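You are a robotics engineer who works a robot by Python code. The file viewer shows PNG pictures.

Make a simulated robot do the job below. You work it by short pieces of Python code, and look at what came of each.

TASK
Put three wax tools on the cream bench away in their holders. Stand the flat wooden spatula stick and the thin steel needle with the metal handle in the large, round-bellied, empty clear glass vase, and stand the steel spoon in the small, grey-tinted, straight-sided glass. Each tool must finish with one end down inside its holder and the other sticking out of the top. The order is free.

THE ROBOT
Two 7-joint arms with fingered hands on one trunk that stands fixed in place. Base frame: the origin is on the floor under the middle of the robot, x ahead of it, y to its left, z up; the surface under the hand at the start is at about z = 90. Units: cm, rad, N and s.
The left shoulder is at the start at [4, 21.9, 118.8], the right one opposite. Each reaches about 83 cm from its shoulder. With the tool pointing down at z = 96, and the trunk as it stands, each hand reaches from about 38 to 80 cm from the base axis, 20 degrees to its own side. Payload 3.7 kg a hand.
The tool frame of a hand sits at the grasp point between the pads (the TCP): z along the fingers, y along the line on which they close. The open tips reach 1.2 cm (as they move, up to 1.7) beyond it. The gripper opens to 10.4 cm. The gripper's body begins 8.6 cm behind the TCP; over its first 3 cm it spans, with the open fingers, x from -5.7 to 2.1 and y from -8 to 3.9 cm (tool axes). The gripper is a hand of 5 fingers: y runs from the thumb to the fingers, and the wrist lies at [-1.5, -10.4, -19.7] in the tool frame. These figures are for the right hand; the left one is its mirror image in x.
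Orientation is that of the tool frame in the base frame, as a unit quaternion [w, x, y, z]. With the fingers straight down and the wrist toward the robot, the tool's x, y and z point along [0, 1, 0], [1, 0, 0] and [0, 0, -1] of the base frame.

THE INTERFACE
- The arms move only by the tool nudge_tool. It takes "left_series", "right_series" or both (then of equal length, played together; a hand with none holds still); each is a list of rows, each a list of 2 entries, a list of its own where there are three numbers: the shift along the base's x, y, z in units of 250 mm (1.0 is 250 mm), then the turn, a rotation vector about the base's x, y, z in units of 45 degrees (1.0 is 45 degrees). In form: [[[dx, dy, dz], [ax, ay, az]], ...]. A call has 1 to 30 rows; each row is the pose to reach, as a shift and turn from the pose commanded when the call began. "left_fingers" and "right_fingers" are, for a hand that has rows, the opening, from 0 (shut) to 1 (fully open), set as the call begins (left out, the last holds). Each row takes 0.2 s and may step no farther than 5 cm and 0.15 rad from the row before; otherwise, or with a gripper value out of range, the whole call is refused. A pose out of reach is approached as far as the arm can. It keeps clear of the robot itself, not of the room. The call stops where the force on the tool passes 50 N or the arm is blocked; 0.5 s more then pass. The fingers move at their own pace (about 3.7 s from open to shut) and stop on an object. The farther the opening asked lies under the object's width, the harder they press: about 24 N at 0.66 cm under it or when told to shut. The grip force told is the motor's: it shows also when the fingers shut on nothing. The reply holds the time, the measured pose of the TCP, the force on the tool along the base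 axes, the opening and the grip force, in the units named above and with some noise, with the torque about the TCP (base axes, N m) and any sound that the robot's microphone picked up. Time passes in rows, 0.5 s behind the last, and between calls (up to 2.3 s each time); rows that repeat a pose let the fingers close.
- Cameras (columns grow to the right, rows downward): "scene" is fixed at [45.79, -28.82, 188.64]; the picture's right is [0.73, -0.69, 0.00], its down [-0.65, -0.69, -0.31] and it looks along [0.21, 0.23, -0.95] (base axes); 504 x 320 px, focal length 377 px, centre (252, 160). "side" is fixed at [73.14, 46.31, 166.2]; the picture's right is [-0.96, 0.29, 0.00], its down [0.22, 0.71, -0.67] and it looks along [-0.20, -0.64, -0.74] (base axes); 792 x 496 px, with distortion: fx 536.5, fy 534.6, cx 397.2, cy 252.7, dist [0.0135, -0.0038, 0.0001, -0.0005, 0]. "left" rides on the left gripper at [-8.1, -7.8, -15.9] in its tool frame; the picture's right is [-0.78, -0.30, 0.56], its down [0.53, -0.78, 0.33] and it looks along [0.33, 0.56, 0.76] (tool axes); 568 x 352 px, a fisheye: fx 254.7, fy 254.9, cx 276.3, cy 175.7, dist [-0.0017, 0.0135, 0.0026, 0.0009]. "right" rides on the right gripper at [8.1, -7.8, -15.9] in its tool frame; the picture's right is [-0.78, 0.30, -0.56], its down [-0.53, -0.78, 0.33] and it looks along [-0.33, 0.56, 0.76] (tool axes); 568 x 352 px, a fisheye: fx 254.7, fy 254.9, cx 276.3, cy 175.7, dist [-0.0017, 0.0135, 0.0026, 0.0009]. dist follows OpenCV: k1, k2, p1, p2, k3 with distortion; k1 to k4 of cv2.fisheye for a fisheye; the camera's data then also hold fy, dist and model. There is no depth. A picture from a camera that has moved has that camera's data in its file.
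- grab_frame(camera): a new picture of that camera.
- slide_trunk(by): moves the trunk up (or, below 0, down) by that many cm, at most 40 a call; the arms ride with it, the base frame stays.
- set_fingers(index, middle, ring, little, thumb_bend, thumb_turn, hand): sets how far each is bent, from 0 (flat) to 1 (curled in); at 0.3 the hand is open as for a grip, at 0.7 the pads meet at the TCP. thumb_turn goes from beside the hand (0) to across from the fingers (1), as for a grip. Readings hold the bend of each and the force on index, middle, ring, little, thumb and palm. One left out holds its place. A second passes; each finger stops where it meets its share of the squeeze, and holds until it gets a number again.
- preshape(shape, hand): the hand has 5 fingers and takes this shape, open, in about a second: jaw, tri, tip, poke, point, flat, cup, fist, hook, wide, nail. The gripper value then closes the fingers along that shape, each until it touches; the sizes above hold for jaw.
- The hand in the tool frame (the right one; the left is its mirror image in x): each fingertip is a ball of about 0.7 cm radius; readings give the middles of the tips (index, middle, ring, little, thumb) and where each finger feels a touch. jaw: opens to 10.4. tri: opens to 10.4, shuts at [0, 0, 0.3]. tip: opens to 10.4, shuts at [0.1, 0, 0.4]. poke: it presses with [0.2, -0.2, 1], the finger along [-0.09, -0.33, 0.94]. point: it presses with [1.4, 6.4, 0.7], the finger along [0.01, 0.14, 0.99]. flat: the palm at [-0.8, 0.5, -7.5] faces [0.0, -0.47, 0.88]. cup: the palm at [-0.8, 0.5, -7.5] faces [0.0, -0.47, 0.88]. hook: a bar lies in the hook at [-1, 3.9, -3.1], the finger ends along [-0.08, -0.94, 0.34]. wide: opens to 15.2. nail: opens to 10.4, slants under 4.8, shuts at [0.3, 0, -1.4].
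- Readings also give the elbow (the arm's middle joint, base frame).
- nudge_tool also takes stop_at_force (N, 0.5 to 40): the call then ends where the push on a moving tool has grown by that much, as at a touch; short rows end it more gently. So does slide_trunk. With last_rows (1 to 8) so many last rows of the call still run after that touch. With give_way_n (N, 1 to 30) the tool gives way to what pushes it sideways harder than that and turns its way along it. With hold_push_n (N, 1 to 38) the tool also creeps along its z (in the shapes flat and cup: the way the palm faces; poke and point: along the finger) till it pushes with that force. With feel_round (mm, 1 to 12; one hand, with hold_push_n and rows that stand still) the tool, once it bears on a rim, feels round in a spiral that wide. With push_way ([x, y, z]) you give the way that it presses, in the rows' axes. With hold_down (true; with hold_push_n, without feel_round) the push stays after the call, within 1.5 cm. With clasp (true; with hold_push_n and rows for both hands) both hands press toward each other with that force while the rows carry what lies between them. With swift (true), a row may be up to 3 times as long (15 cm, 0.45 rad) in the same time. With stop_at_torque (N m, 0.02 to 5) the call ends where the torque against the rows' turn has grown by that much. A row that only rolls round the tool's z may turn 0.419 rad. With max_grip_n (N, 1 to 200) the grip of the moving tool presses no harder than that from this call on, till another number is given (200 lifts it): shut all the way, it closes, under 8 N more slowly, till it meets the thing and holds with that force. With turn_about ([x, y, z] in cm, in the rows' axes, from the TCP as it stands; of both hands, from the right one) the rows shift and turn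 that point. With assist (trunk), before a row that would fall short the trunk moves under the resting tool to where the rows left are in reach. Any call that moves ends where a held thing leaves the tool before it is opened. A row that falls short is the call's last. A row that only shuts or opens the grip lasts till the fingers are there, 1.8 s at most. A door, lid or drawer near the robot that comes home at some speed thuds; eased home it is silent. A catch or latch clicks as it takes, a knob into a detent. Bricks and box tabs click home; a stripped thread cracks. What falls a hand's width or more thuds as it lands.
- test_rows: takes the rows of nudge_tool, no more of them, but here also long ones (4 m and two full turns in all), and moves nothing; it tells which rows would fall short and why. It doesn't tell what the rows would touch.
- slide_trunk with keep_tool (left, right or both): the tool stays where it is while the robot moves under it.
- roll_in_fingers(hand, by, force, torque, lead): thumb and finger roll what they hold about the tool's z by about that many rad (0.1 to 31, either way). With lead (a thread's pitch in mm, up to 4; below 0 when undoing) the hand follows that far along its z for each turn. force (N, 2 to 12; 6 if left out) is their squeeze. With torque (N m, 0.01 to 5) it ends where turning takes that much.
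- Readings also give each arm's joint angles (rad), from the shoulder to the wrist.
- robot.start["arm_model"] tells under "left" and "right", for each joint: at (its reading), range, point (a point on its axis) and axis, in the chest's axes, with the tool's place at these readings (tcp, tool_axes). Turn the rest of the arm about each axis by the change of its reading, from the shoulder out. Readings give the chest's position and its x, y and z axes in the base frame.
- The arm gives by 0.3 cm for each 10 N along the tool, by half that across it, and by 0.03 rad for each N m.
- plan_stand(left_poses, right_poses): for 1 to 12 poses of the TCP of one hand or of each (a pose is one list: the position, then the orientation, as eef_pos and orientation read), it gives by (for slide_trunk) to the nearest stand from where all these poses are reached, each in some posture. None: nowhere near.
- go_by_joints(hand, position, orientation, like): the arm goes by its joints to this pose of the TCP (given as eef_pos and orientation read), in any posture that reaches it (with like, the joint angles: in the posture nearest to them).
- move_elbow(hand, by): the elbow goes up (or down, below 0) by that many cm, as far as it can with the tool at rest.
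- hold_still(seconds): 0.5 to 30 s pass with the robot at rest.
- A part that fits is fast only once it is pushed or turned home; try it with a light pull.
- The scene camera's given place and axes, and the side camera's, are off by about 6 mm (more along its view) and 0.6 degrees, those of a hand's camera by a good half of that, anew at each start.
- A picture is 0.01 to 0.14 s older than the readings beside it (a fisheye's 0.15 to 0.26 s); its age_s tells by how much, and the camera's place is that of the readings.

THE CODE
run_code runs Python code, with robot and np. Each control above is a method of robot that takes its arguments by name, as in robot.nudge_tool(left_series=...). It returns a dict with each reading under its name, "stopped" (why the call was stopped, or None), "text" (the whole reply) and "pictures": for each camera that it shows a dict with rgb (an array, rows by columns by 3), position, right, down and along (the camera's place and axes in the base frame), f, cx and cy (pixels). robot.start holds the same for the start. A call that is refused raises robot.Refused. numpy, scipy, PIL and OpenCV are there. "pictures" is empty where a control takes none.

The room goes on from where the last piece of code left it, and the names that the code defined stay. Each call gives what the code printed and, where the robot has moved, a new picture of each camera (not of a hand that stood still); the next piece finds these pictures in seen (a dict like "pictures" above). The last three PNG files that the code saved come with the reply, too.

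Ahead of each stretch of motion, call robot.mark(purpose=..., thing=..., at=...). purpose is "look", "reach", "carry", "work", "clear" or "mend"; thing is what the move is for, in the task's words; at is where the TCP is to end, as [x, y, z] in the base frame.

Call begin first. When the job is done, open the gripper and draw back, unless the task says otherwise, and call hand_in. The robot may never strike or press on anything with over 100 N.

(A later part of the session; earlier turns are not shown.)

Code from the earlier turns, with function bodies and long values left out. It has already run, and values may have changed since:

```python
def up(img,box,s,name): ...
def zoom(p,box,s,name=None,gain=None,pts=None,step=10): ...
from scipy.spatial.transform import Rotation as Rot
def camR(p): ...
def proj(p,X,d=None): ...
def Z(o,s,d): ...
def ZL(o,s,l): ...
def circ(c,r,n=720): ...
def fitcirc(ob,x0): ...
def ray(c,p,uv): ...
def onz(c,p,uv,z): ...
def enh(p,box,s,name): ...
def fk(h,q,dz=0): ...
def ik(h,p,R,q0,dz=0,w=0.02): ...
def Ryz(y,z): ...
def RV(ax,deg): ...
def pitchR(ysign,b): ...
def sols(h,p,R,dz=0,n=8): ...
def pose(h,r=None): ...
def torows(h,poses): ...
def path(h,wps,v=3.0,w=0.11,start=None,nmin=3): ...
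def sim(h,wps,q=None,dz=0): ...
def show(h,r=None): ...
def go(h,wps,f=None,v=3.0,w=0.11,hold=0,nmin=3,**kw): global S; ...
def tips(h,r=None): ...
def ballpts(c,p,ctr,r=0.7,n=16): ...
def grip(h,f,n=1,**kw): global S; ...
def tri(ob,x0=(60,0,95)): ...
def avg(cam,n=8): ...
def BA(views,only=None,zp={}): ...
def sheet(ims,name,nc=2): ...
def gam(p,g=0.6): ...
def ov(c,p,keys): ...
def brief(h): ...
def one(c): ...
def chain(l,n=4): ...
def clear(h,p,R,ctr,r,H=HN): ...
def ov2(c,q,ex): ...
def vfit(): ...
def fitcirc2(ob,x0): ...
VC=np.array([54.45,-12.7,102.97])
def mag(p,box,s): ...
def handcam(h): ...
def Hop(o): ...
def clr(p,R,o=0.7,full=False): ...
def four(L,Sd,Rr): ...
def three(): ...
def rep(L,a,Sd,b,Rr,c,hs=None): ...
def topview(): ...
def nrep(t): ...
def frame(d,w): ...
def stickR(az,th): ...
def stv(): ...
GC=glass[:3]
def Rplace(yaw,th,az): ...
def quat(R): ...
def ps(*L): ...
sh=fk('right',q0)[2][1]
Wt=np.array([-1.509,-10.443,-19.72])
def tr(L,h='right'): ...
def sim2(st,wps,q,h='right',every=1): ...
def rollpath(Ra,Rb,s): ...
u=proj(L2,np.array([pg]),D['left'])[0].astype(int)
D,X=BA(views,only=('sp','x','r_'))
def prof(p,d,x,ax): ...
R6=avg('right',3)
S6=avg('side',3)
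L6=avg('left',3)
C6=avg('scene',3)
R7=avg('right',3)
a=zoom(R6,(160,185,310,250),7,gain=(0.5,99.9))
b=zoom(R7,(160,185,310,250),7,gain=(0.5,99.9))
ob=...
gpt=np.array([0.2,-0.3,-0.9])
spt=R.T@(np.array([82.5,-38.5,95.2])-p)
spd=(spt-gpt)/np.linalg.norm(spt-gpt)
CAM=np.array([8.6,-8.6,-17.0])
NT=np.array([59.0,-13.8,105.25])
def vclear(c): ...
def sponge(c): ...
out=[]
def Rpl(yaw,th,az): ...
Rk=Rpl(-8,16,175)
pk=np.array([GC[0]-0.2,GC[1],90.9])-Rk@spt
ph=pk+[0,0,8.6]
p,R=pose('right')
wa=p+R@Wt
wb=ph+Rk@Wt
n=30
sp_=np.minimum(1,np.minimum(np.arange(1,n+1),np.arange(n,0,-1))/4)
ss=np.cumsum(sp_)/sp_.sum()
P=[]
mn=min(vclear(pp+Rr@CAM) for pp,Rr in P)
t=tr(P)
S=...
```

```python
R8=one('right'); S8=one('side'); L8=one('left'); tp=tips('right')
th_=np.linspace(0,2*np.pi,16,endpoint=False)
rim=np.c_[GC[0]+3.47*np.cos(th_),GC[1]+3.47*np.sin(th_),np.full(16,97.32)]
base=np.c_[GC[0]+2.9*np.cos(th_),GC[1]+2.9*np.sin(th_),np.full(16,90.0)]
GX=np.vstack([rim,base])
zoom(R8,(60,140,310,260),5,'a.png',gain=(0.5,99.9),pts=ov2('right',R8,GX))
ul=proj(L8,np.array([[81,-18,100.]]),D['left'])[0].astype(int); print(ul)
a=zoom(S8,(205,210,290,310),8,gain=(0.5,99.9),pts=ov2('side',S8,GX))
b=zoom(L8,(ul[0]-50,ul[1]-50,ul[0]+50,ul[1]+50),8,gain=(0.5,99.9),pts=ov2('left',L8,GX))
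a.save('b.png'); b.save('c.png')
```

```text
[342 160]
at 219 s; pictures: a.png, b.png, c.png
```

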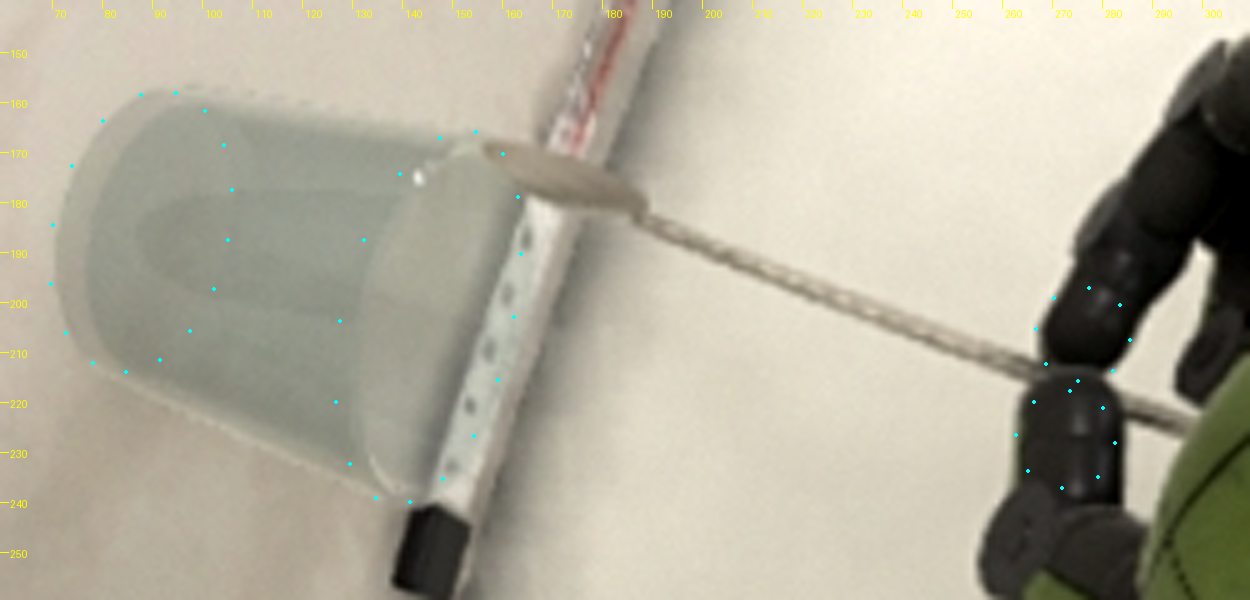

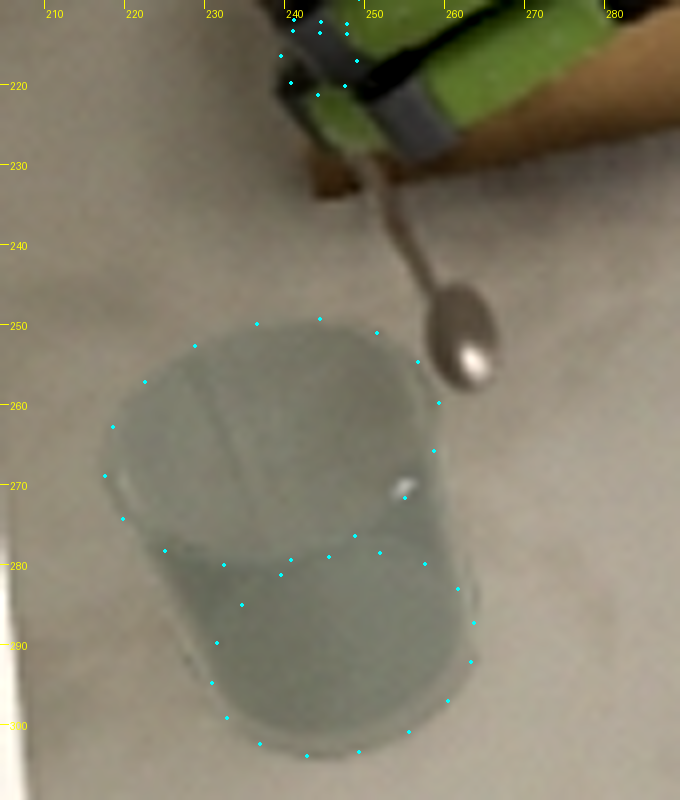

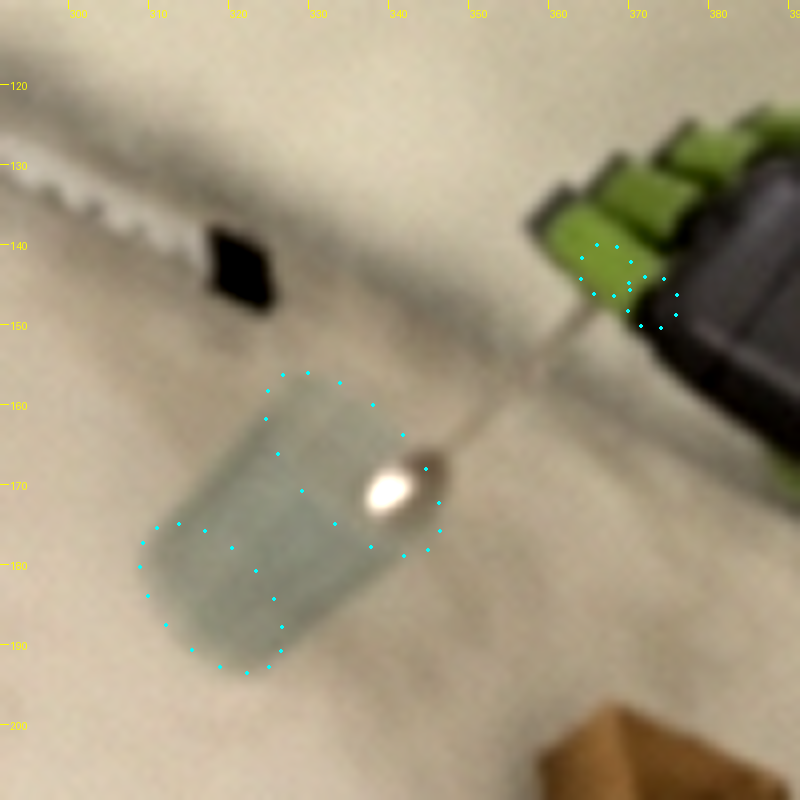

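```python
ob=[('right',R8,ZL((60,140),5,[(482,148)])[0]),('side',S8,ZL((205,210),8,[(470,391)])[0]),('left',L8,ZL((ul[0]-50,ul[1]-50),8,[(372,522)])[0])]
print(tri(ob)); p,R=pose('right'); print(p+R@gpt)
R9=one('right'); S9=one('side'); L9=one('left')
zoom(R9,(60,140,310,260),5,'a.png',gain=(0.5,99.9),pts=ov2('right',R9,GX))
zoom(S9,(205,210,290,310),8,'b.png',gain=(0.5,99.9),pts=ov2('side',S9,GX))
zoom(L9,(ul[0]-50,ul[1]-50,ul[0]+50,ul[1]+50),8,'c.png',gain=(0.5,99.9),pts=ov2('left',L9,GX))
```

```text
(array([ 76.967, -16.694,  99.176]), np.float64(1.3))
[ 78.484 -18.064 108.597]
at 223 s; pictures: a.png, b.png, c.png
```

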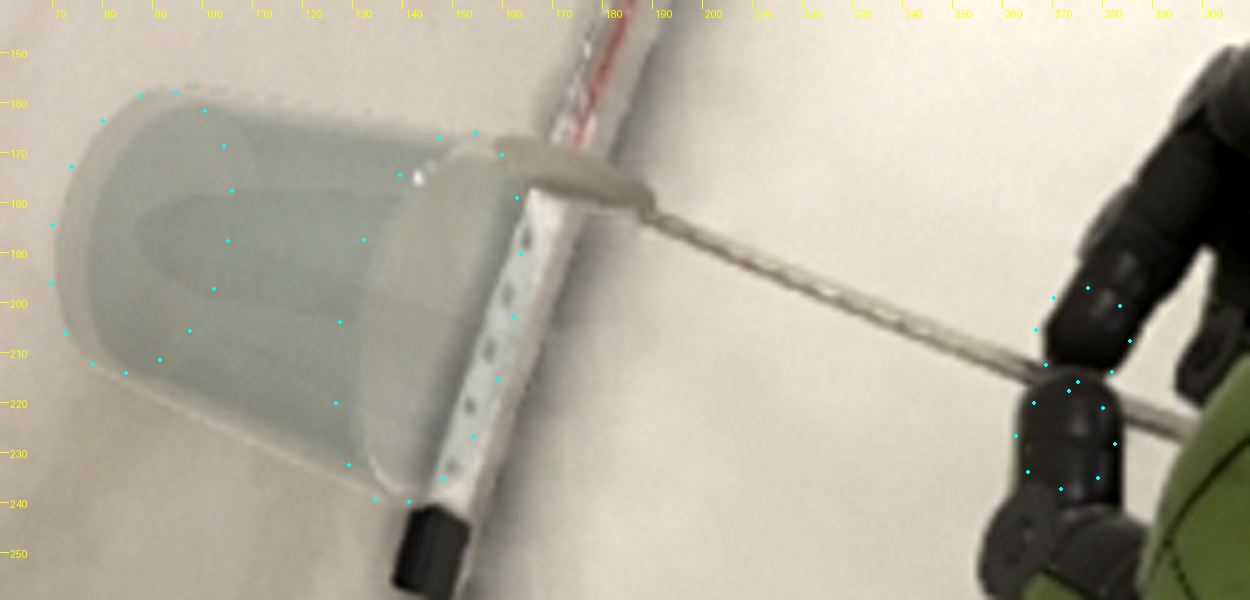

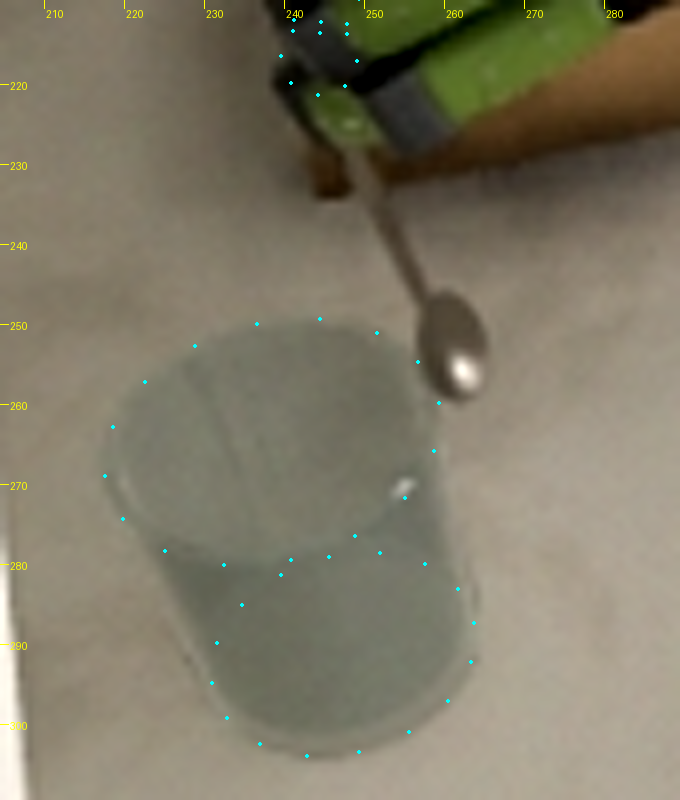

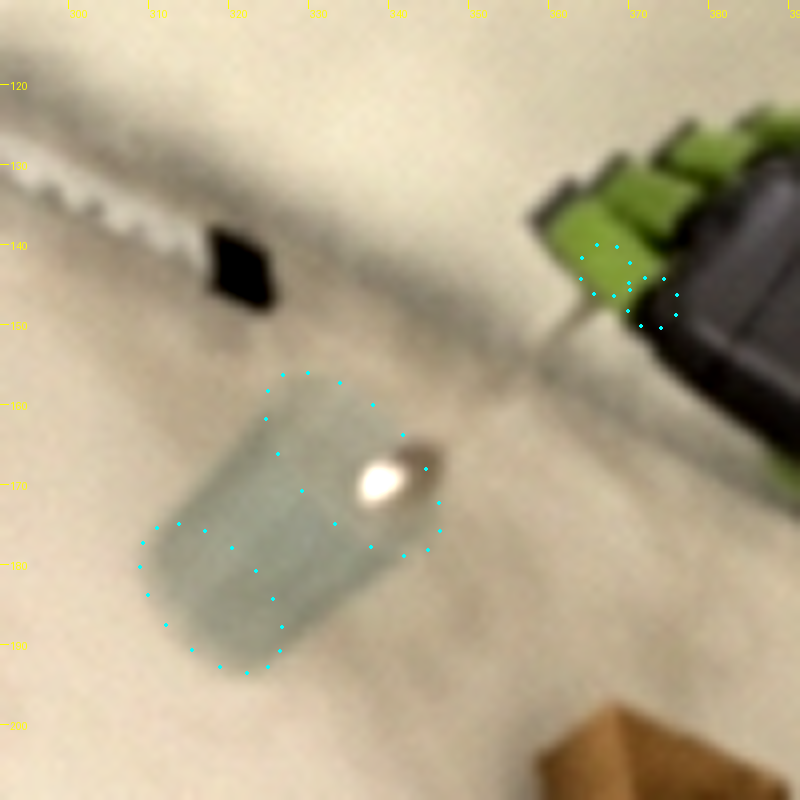

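```python
ob=[('right',R9,ZL((60,140),5,[(494,143)])[0]),('side',S9,ZL((205,210),8,[(463,402)])[0]),('left',L9,ZL((ul[0]-50,ul[1]-50),8,[(365,514)])[0])]
tip,e=tri(ob); print(tip,e); p,R=pose('right'); spt=R.T@(tip-p); print(spt)
Rk=RV([1,0,0],-3)@RV([0,1,0],-8)@R
ph=np.array([80.55,-17.8,98.1])-Rk@spt; pk=ph+[0,0,-7.2]
for q_ in (ph,pk): print(q_.round(1),'wr',np.linalg.norm(q_+Rk@Wt-sh).round(1),(q_+Rk@Wt).round(1),'cam',(q_+Rk@CAM).round(1),vclear(q_+Rk@CAM).round(1),sponge(q_+Rk@CAM).round(1),'rim',clear('right',q_,Rk,np.array([GC[0],GC[1],97.32]),3.4).round(2))
t=tr([(ph,Rk),(pk,Rk)]); print(t)
if t.startswith('every row'):
    robot.mark(purpose='carry',thing='steel spoon',at=[float(v) for v in pk])
    go('right',[(ph,Rk)],nmin=6); show('right'); tp=tips('right')
    R9=one('right'); S9=one('side'); L9=one('left')
    zoom(R9,(60,140,310,260),5,'a.png',gain=(0.5,99.9),pts=ov2('right',R9,GX))
    zoom(S9,(205,210,290,310),8,'b.png',gain=(0.5,99.9),pts=ov2('side',S9,GX))
    zoom(L9,(ul[0]-50,ul[1]-50,ul[0]+50,ul[1]+50),8,'c.png',gain=(0.5,99.9),pts=ov2('left',L9,GX))
```

```text
[ 77.172 -16.458  99.213] 1.5
[ 9.23  -0.117  2.385]
[ 81.5 -18.7 107.5] wr 59.0 [ 62.6 -28.2 114.8] cam [ 61.9 -25.3 104.6] 9.1 11.9 rim 9.33
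[ 81.5 -18.7 100.3] wr 60.0 [ 62.6 -28.2 107.6] cam [ 61.9 -25.3  97.4] 8.9 5.3 rim 2.15
every row is in reach
right fingertips at the last pose, as now bent (base frame): [[80.2, -18.0, 100.5], [76.7, -18.9, 103.0], [76.5, -19.3, 104.8], [76.4, -19.4, 106.1], [79.9, -19.6, 100.5]]
stopped None t 226.8
  eef_pos [81.49, -18.77, 107.48]
  orientation [0.569, 0.066, 0.82, 0.013]
  force [0.2, 0.1, 0.0]
  ft_torque [0.0, 0.0, 0.01]
  opening 0.0
  grasp_force 3.3
  bend [0.75, 0.97, 0.99, 1.0, 0.5, 1.0]
  finger forces [3.8, 0.1, 0.0, 0.0, 3.7, 0.1]
  fingertips [[0.41, 0.62, -1.31], [-0.8, -0.46, -5.33], [-2.5, -0.61, -6.17], [-3.64, -0.55, -6.76], [0.3, -0.96, -1.44]]
  joint angles [1.569, 0.438, -1.761, 0.7, -0.161, 0.358, 0.545]
  elbow [33.57, -33.79, 118.53]
  right_touch [[-0.01, 0.05, -0.72], None, None, None, [0.14, -0.54, -1.16]]
at 229 s; pictures: scene, right, side, a.png, b.png, c.png
```

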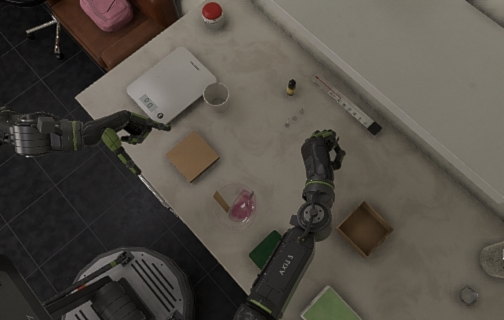

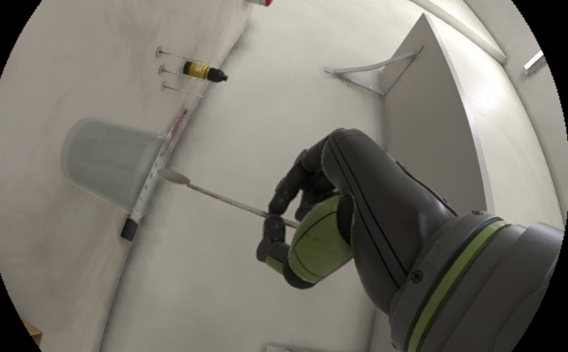

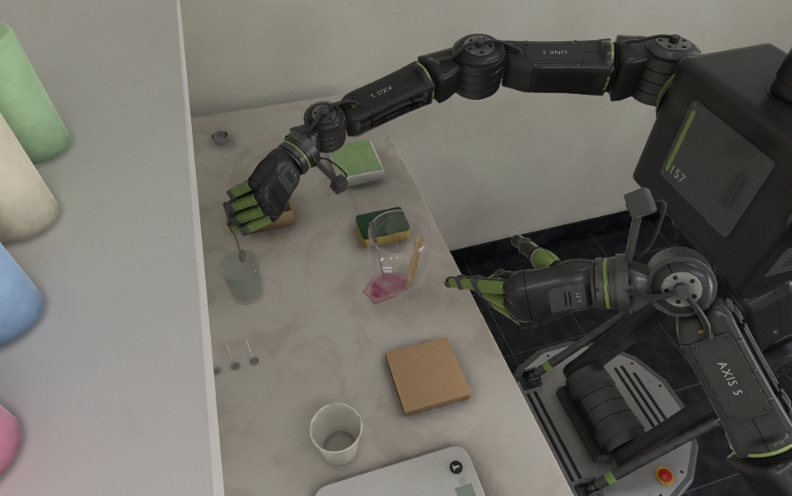

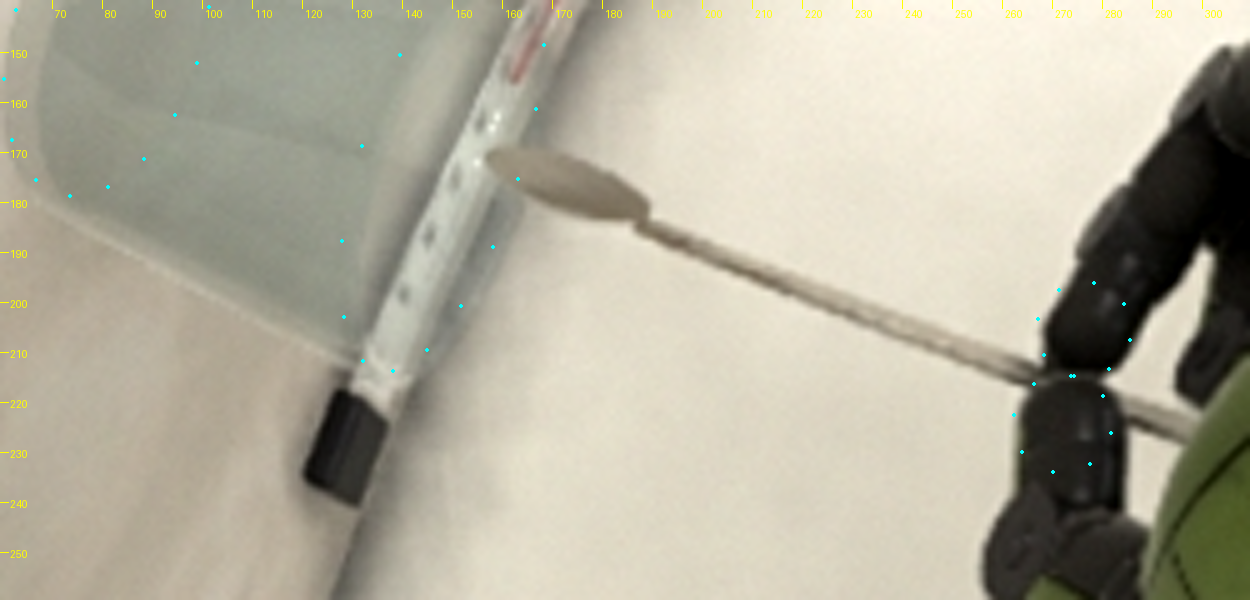

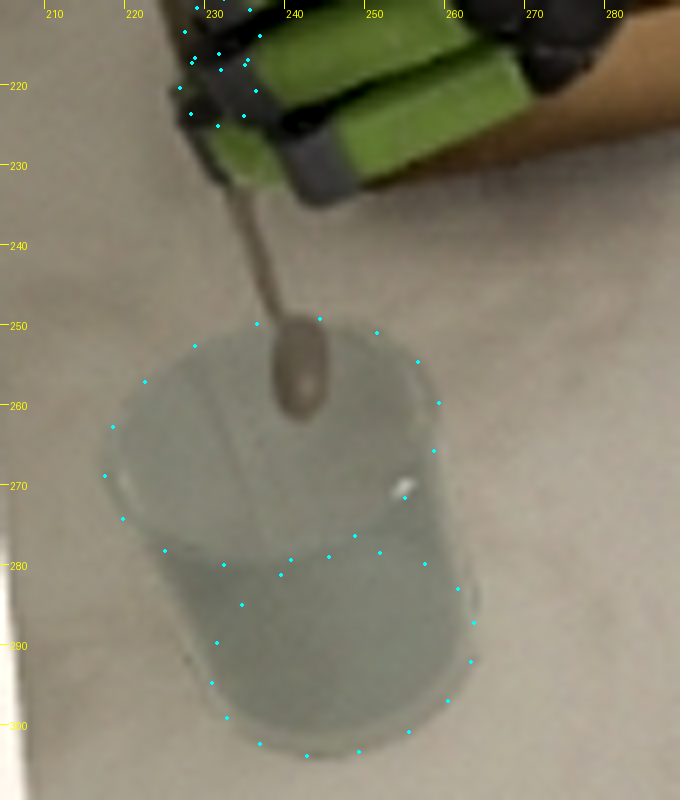

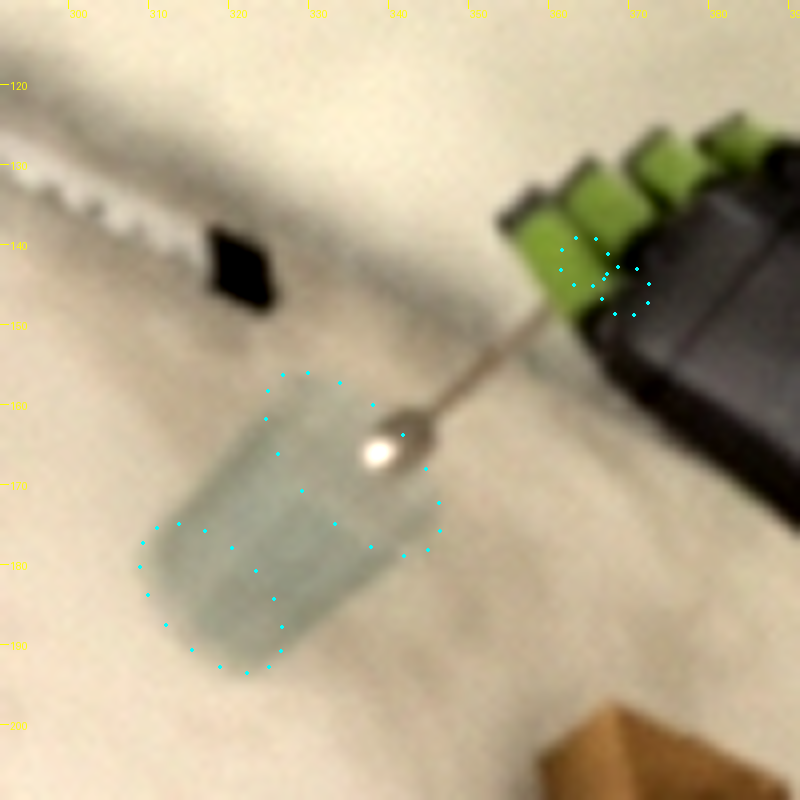

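```python
ob=[('right',R9,ZL((60,140),5,[(485,155)])[0]),('side',S9,ZL((205,210),8,[(300,421)])[0]),('left',L9,ZL((ul[0]-50,ul[1]-50),8,[(366,472)])[0])]
tip,e=tri(ob); print(tip,e); p,R=pose('right')
if np.hypot(tip[0]-GC[0],tip[1]-GC[1])<1.3:
    pk=p+[-0.2,0,90.7-tip[2]]; print(pk)
    robot.mark(purpose='carry',thing='steel spoon',at=[float(v) for v in pk])
    go('right',[(pk,R)],nmin=12,stop_at_force=3); show('right'); tp=tips('right')
    R9=one('right'); S9=one('side'); L9=one('left')
    zoom(R9,(110,130,330,280),5,'a.png',gain=(0.5,99.9),pts=ov2('right',R9,GX))
    zoom(S9,(205,210,290,310),8,'b.png',gain=(0.5,99.9),pts=ov2('side',S9,GX))
    zoom(L9,(ul[0]-50,ul[1]-50,ul[0]+50,ul[1]+50),8,'c.png',gain=(0.5,99.9),pts=ov2('left',L9,GX))
```

```text
[ 80.641 -18.185  97.984] 1.2
[ 81.29  -18.77  100.196]
stopped None t 234.3
  eef_pos [81.15, -18.67, 100.36]
  orientation [0.569, 0.066, 0.82, 0.013]
  force [0.7, -0.1, -0.2]
  ft_torque [-0.02, -0.02, 0.01]
  opening 0.0
  grasp_force 3.0
  bend [0.75, 0.97, 0.99, 1.0, 0.5, 1.0]
  finger forces [3.7, 0.0, 0.1, 0.1, 3.7, 0.0]
  fingertips [[0.41, 0.62, -1.31], [-0.8, -0.46, -5.33], [-2.5, -0.61, -6.17], [-3.64, -0.55, -6.76], [0.3, -0.96, -1.44]]
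  joint angles [1.389, 0.398, -1.593, 0.609, -0.143, 0.382, 0.342]
  elbow [33.6, -32.54, 113.29]
  right_touch [[0.05, 0.13, -0.73], None, None, None, [0.26, -0.53, -1.11]]
at 237 s; pictures: scene, right, side, a.png, b.png, c.png
```

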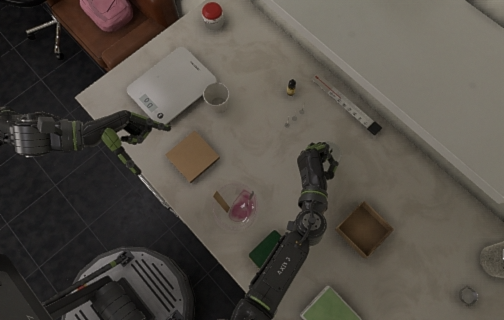

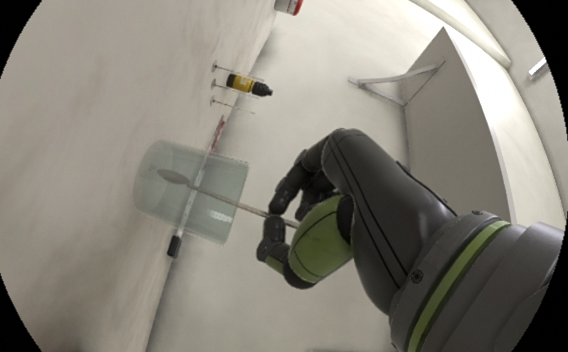

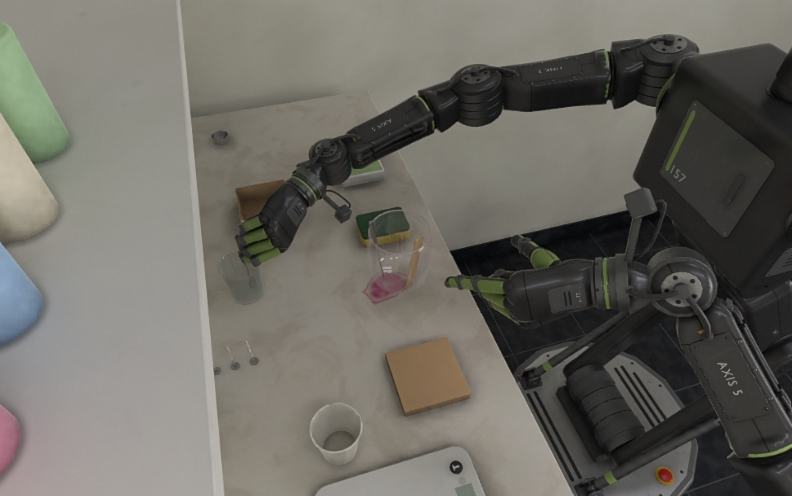

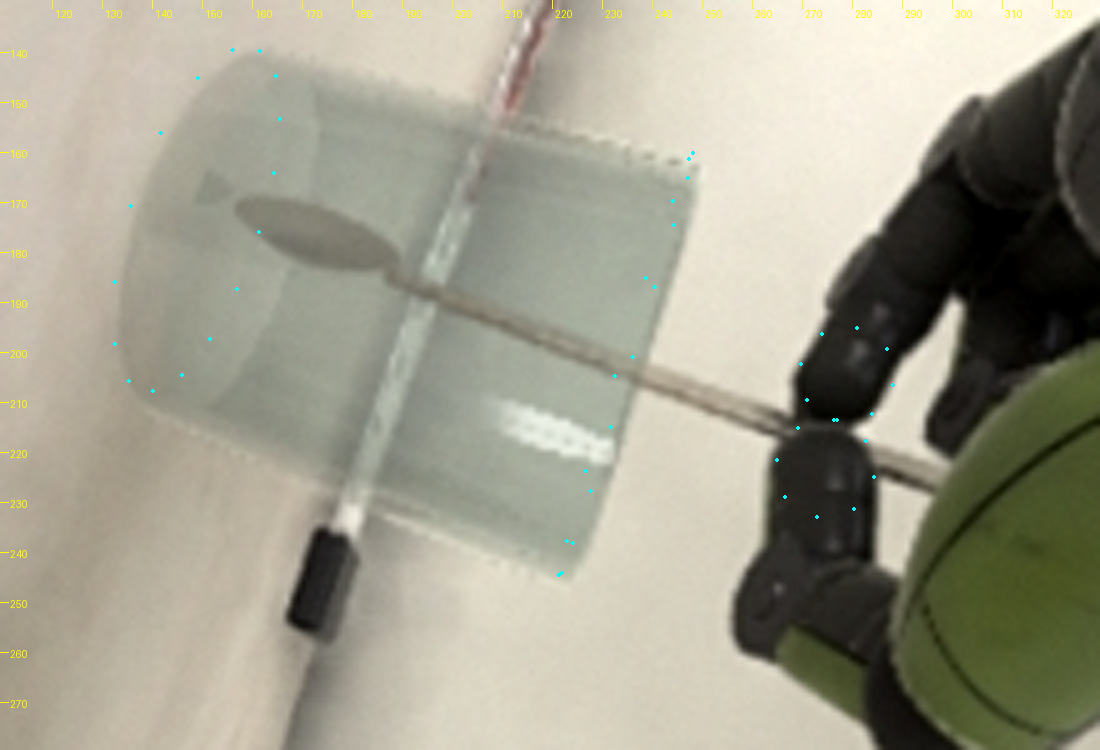

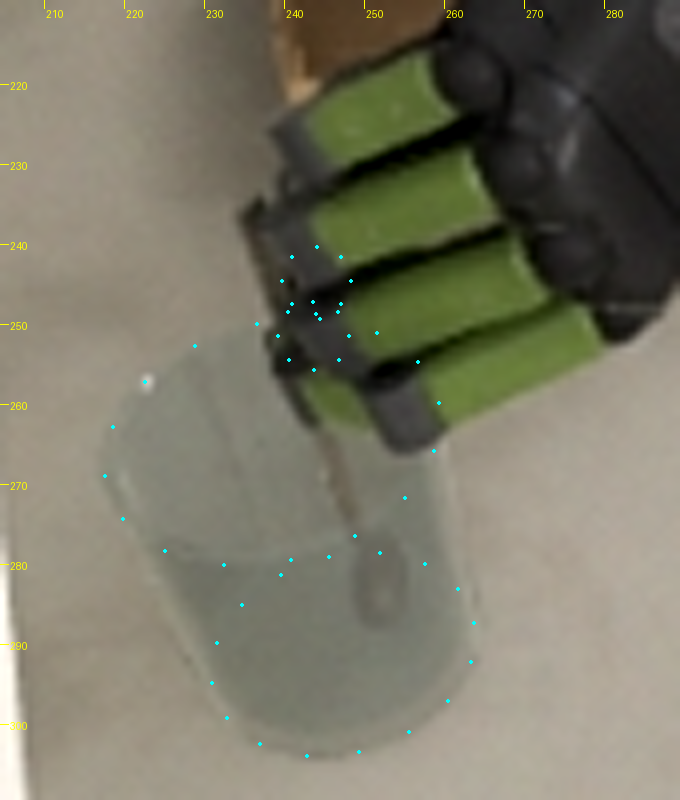

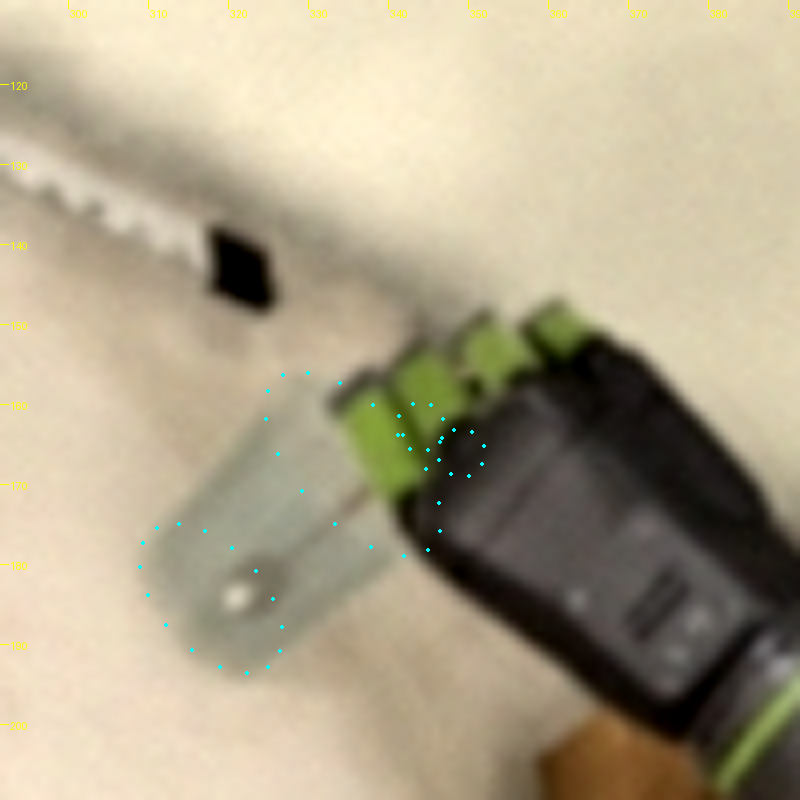

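```python
pend=np.array([66.0,-31.0,114.0])
robot.mark(purpose='clear',thing='steel spoon',at=[float(v) for v in pend])
grip('right',0.24,n=1); show('right'); print([l for l in S['text'].split('\n') if 'sound' in l or 'heard' in l]); tp=tips('right')
R9=one('right'); S9=one('side'); L9=one('left')
zoom(R9,(110,130,330,280),5,'a.png',gain=(0.5,99.9),pts=ov2('right',R9,GX))
zoom(S9,(205,210,290,310),8,'b.png',gain=(0.5,99.9),pts=ov2('side',S9,GX))
zoom(L9,(ul[0]-50,ul[1]-50,ul[0]+50,ul[1]+50),8,'c.png',gain=(0.5,99.9),pts=ov2('left',L9,GX))
```

```text
stopped None t 239.0
  eef_pos [81.19, -18.68, 100.4]
  orientation [0.569, 0.066, 0.82, 0.013]
  force [-0.2, 0.1, 0.1]
  ft_torque [-0.04, -0.03, -0.03]
  opening 2.52
  grasp_force 0.0
  bend [0.71, 0.93, 0.95, 0.96, 0.5, 1.0]
  finger forces [0.1, 0.0, 0.0, 0.1, 0.0, 0.0]
  fingertips [[0.2, 2.03, -1.31], [-0.81, -0.44, -4.8], [-2.52, -0.81, -5.65], [-3.62, -0.78, -6.22], [0.36, -2.02, -1.54]]
  joint angles [1.391, 0.396, -1.593, 0.604, -0.143, 0.386, 0.342]
  elbow [33.9, -32.32, 113.52]
[]
at 241 s; pictures: scene, right, side, a.png, b.png, c.png
```

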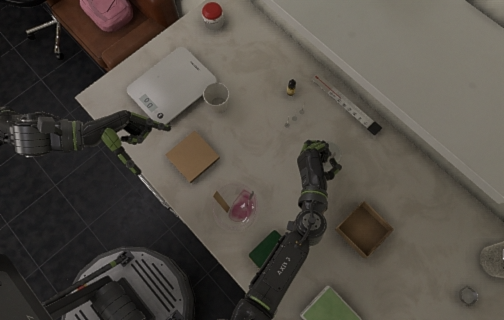

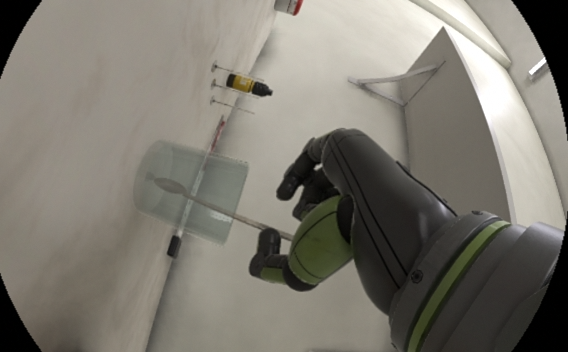

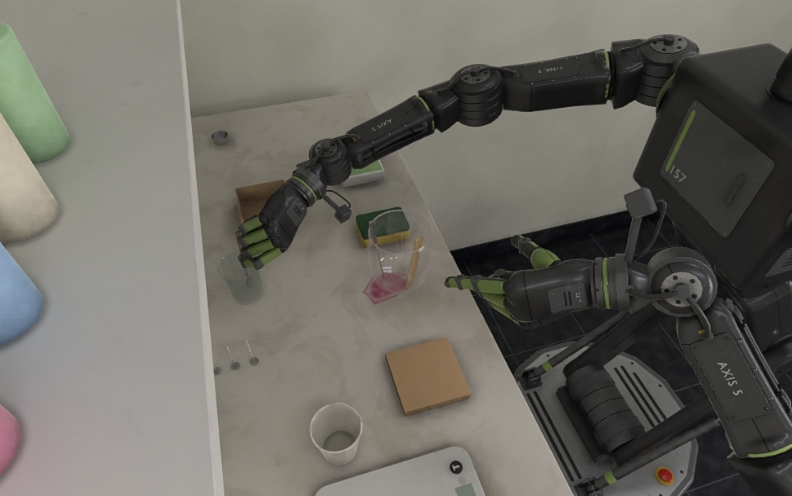

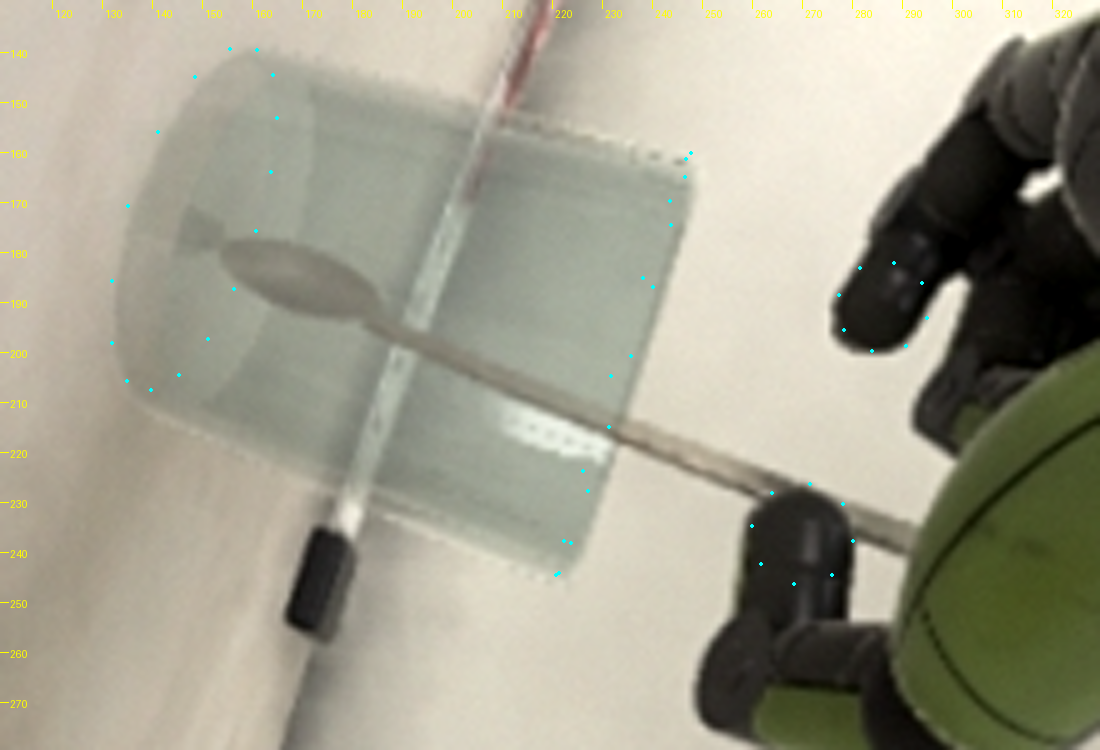

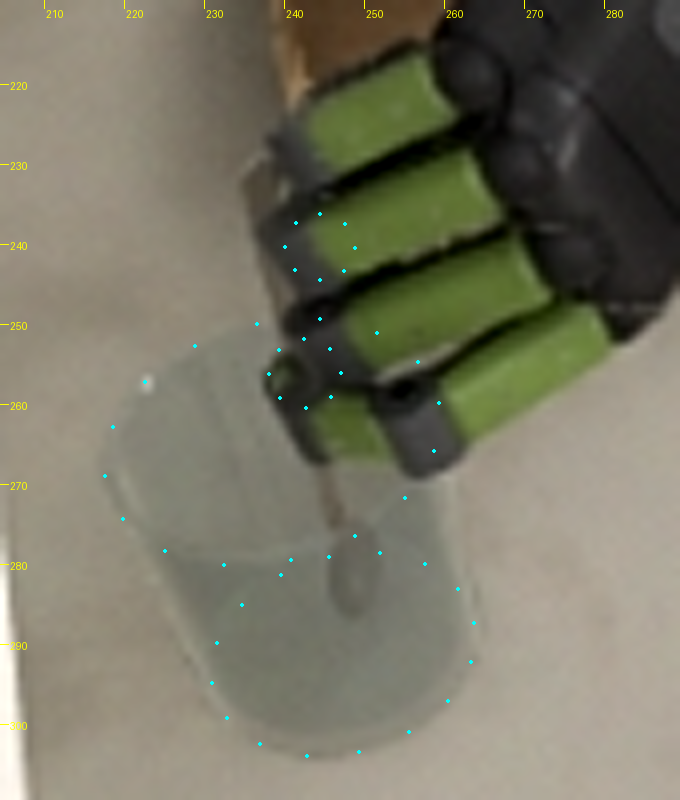

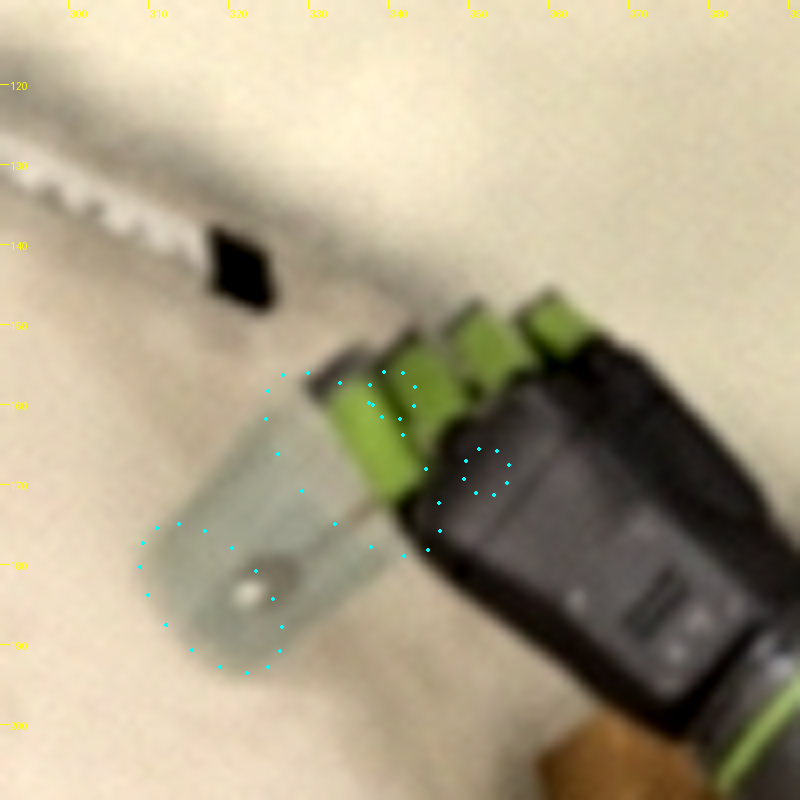

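```python
p,R=pose('right')
go('right',[(p+[-1.2,-0.6,1.0],R)],f=1.0,nmin=13,stop_at_force=3); show('right'); tp=tips('right')
R9=one('right'); S9=one('side'); L9=one('left')
zoom(R9,(100,120,330,320),4,'a.png',gain=(0.5,99.9),pts=ov2('right',R9,GX))
zoom(S9,(205,210,290,310),8,'b.png',gain=(0.5,99.9),pts=ov2('side',S9,GX))
```

```text
stopped None t 247.2
  eef_pos [80.03, -19.27, 101.29]
  orientation [0.569, 0.066, 0.82, 0.013]
  force [-0.3, 0.5, 0.4]
  ft_torque [-0.02, -0.02, 0.03]
  opening 9.16
  grasp_force 0.1
  bend [0.31, 0.93, 0.95, 0.96, 0.34, 0.97]
  finger forces [0.0, 0.1, 0.0, 0.0, 0.0, 0.0]
  fingertips [[0.0, 5.74, 0.18], [-0.81, -0.44, -4.8], [-2.53, -0.74, -5.47], [-3.62, -0.78, -6.22], [-0.03, -5.97, 0.25]]
  joint angles [1.415, 0.485, -1.623, 0.764, -0.152, 0.314, 0.38]
  elbow [32.6, -35.01, 114.53]
at 249 s; pictures: scene, right, side, a.png, b.png
```

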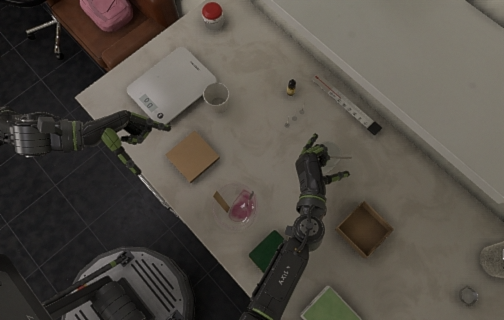

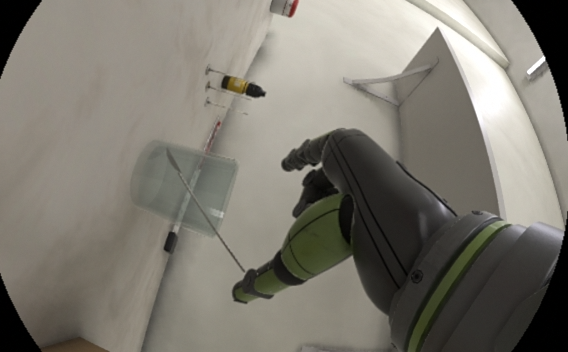

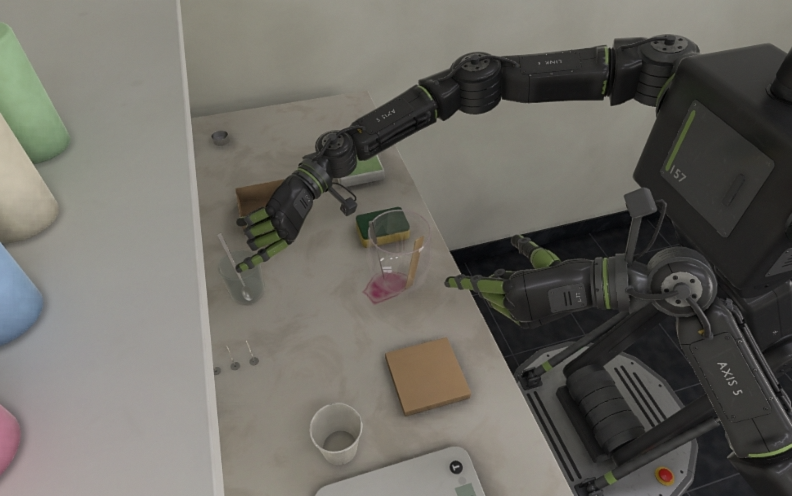

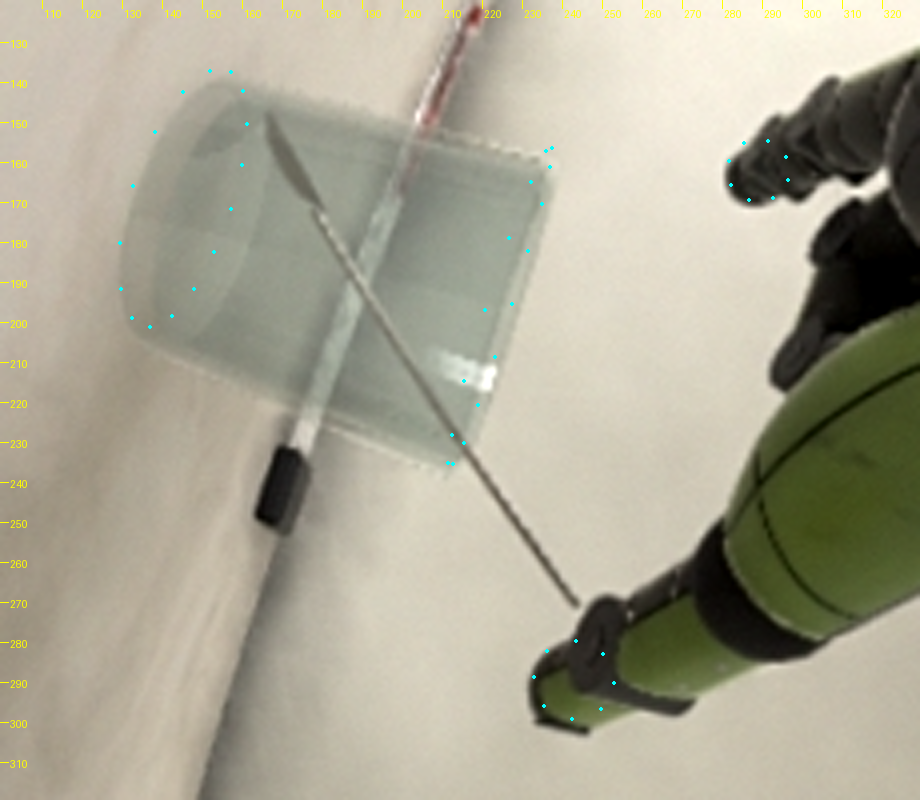

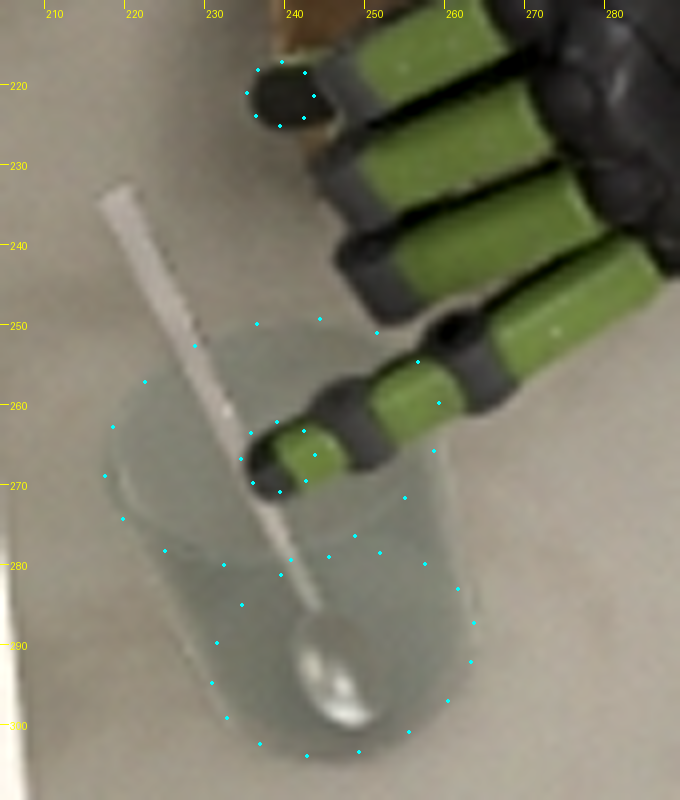

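```python
p,R=pose('right'); pend=np.array([68.0,-32.0,117.0])
wp=[(p+[-3,-2.5,7],R),(pend,R)]
t=tr(wp); print(t); print(min(vclear(a+b@CAM) for a,b in path('right',wp)),min(sponge(a+b@CAM) for a,b in path('right',wp)))
if t.startswith('every row'):
    robot.mark(purpose='clear',thing='steel spoon',at=[float(v) for v in pend])
    go('right',wp,v=2.5); show('right')
    SF=avg('side',5); LF=avg('left',5); CF=avg('scene',5)
    zoom(gam(SF),(200,165,450,320),5,'a.png',gain=(0.5,99.9))
    zoom(gam(LF),(270,120,420,320),5,'b.png',gain=(0.5,99.9))
    zoom(gam(CF),(195,125,405,265),5,'c.png',gain=(0.5,99.9))
```

```text
every row is in reach
right fingertips at the last pose, as now bent (base frame): [[68.8, -26.3, 117.5], [63.8, -32.3, 119.4], [63.7, -32.7, 121.2], [63.4, -32.9, 122.5], [67.7, -38.0, 116.4]]
8.765771703683054 6.285891980697907
stopped None t 255.2
  eef_pos [68.05, -32.02, 116.97]
  orientation [0.569, 0.066, 0.82, 0.013]
  force [0.0, -0.3, 0.2]
  ft_torque [0.0, -0.02, 0.0]
  opening 9.16
  grasp_force 0.0
  bend [0.31, 0.93, 0.95, 0.96, 0.34, 0.97]
  finger forces [0.0, 0.1, 0.0, 0.1, 0.0, 0.0]
  fingertips [[0.0, 5.74, 0.18], [-0.81, -0.44, -4.8], [-2.53, -0.74, -5.47], [-3.62, -0.78, -6.22], [-0.03, -5.97, 0.25]]
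  joint angles [2.035, 1.03, -2.086, 1.4, -0.253, 0.339, 0.757]
  elbow [20.34, -48.14, 126.01]
at 265 s; pictures: scene, right, side, a.png, b.png, c.png
```

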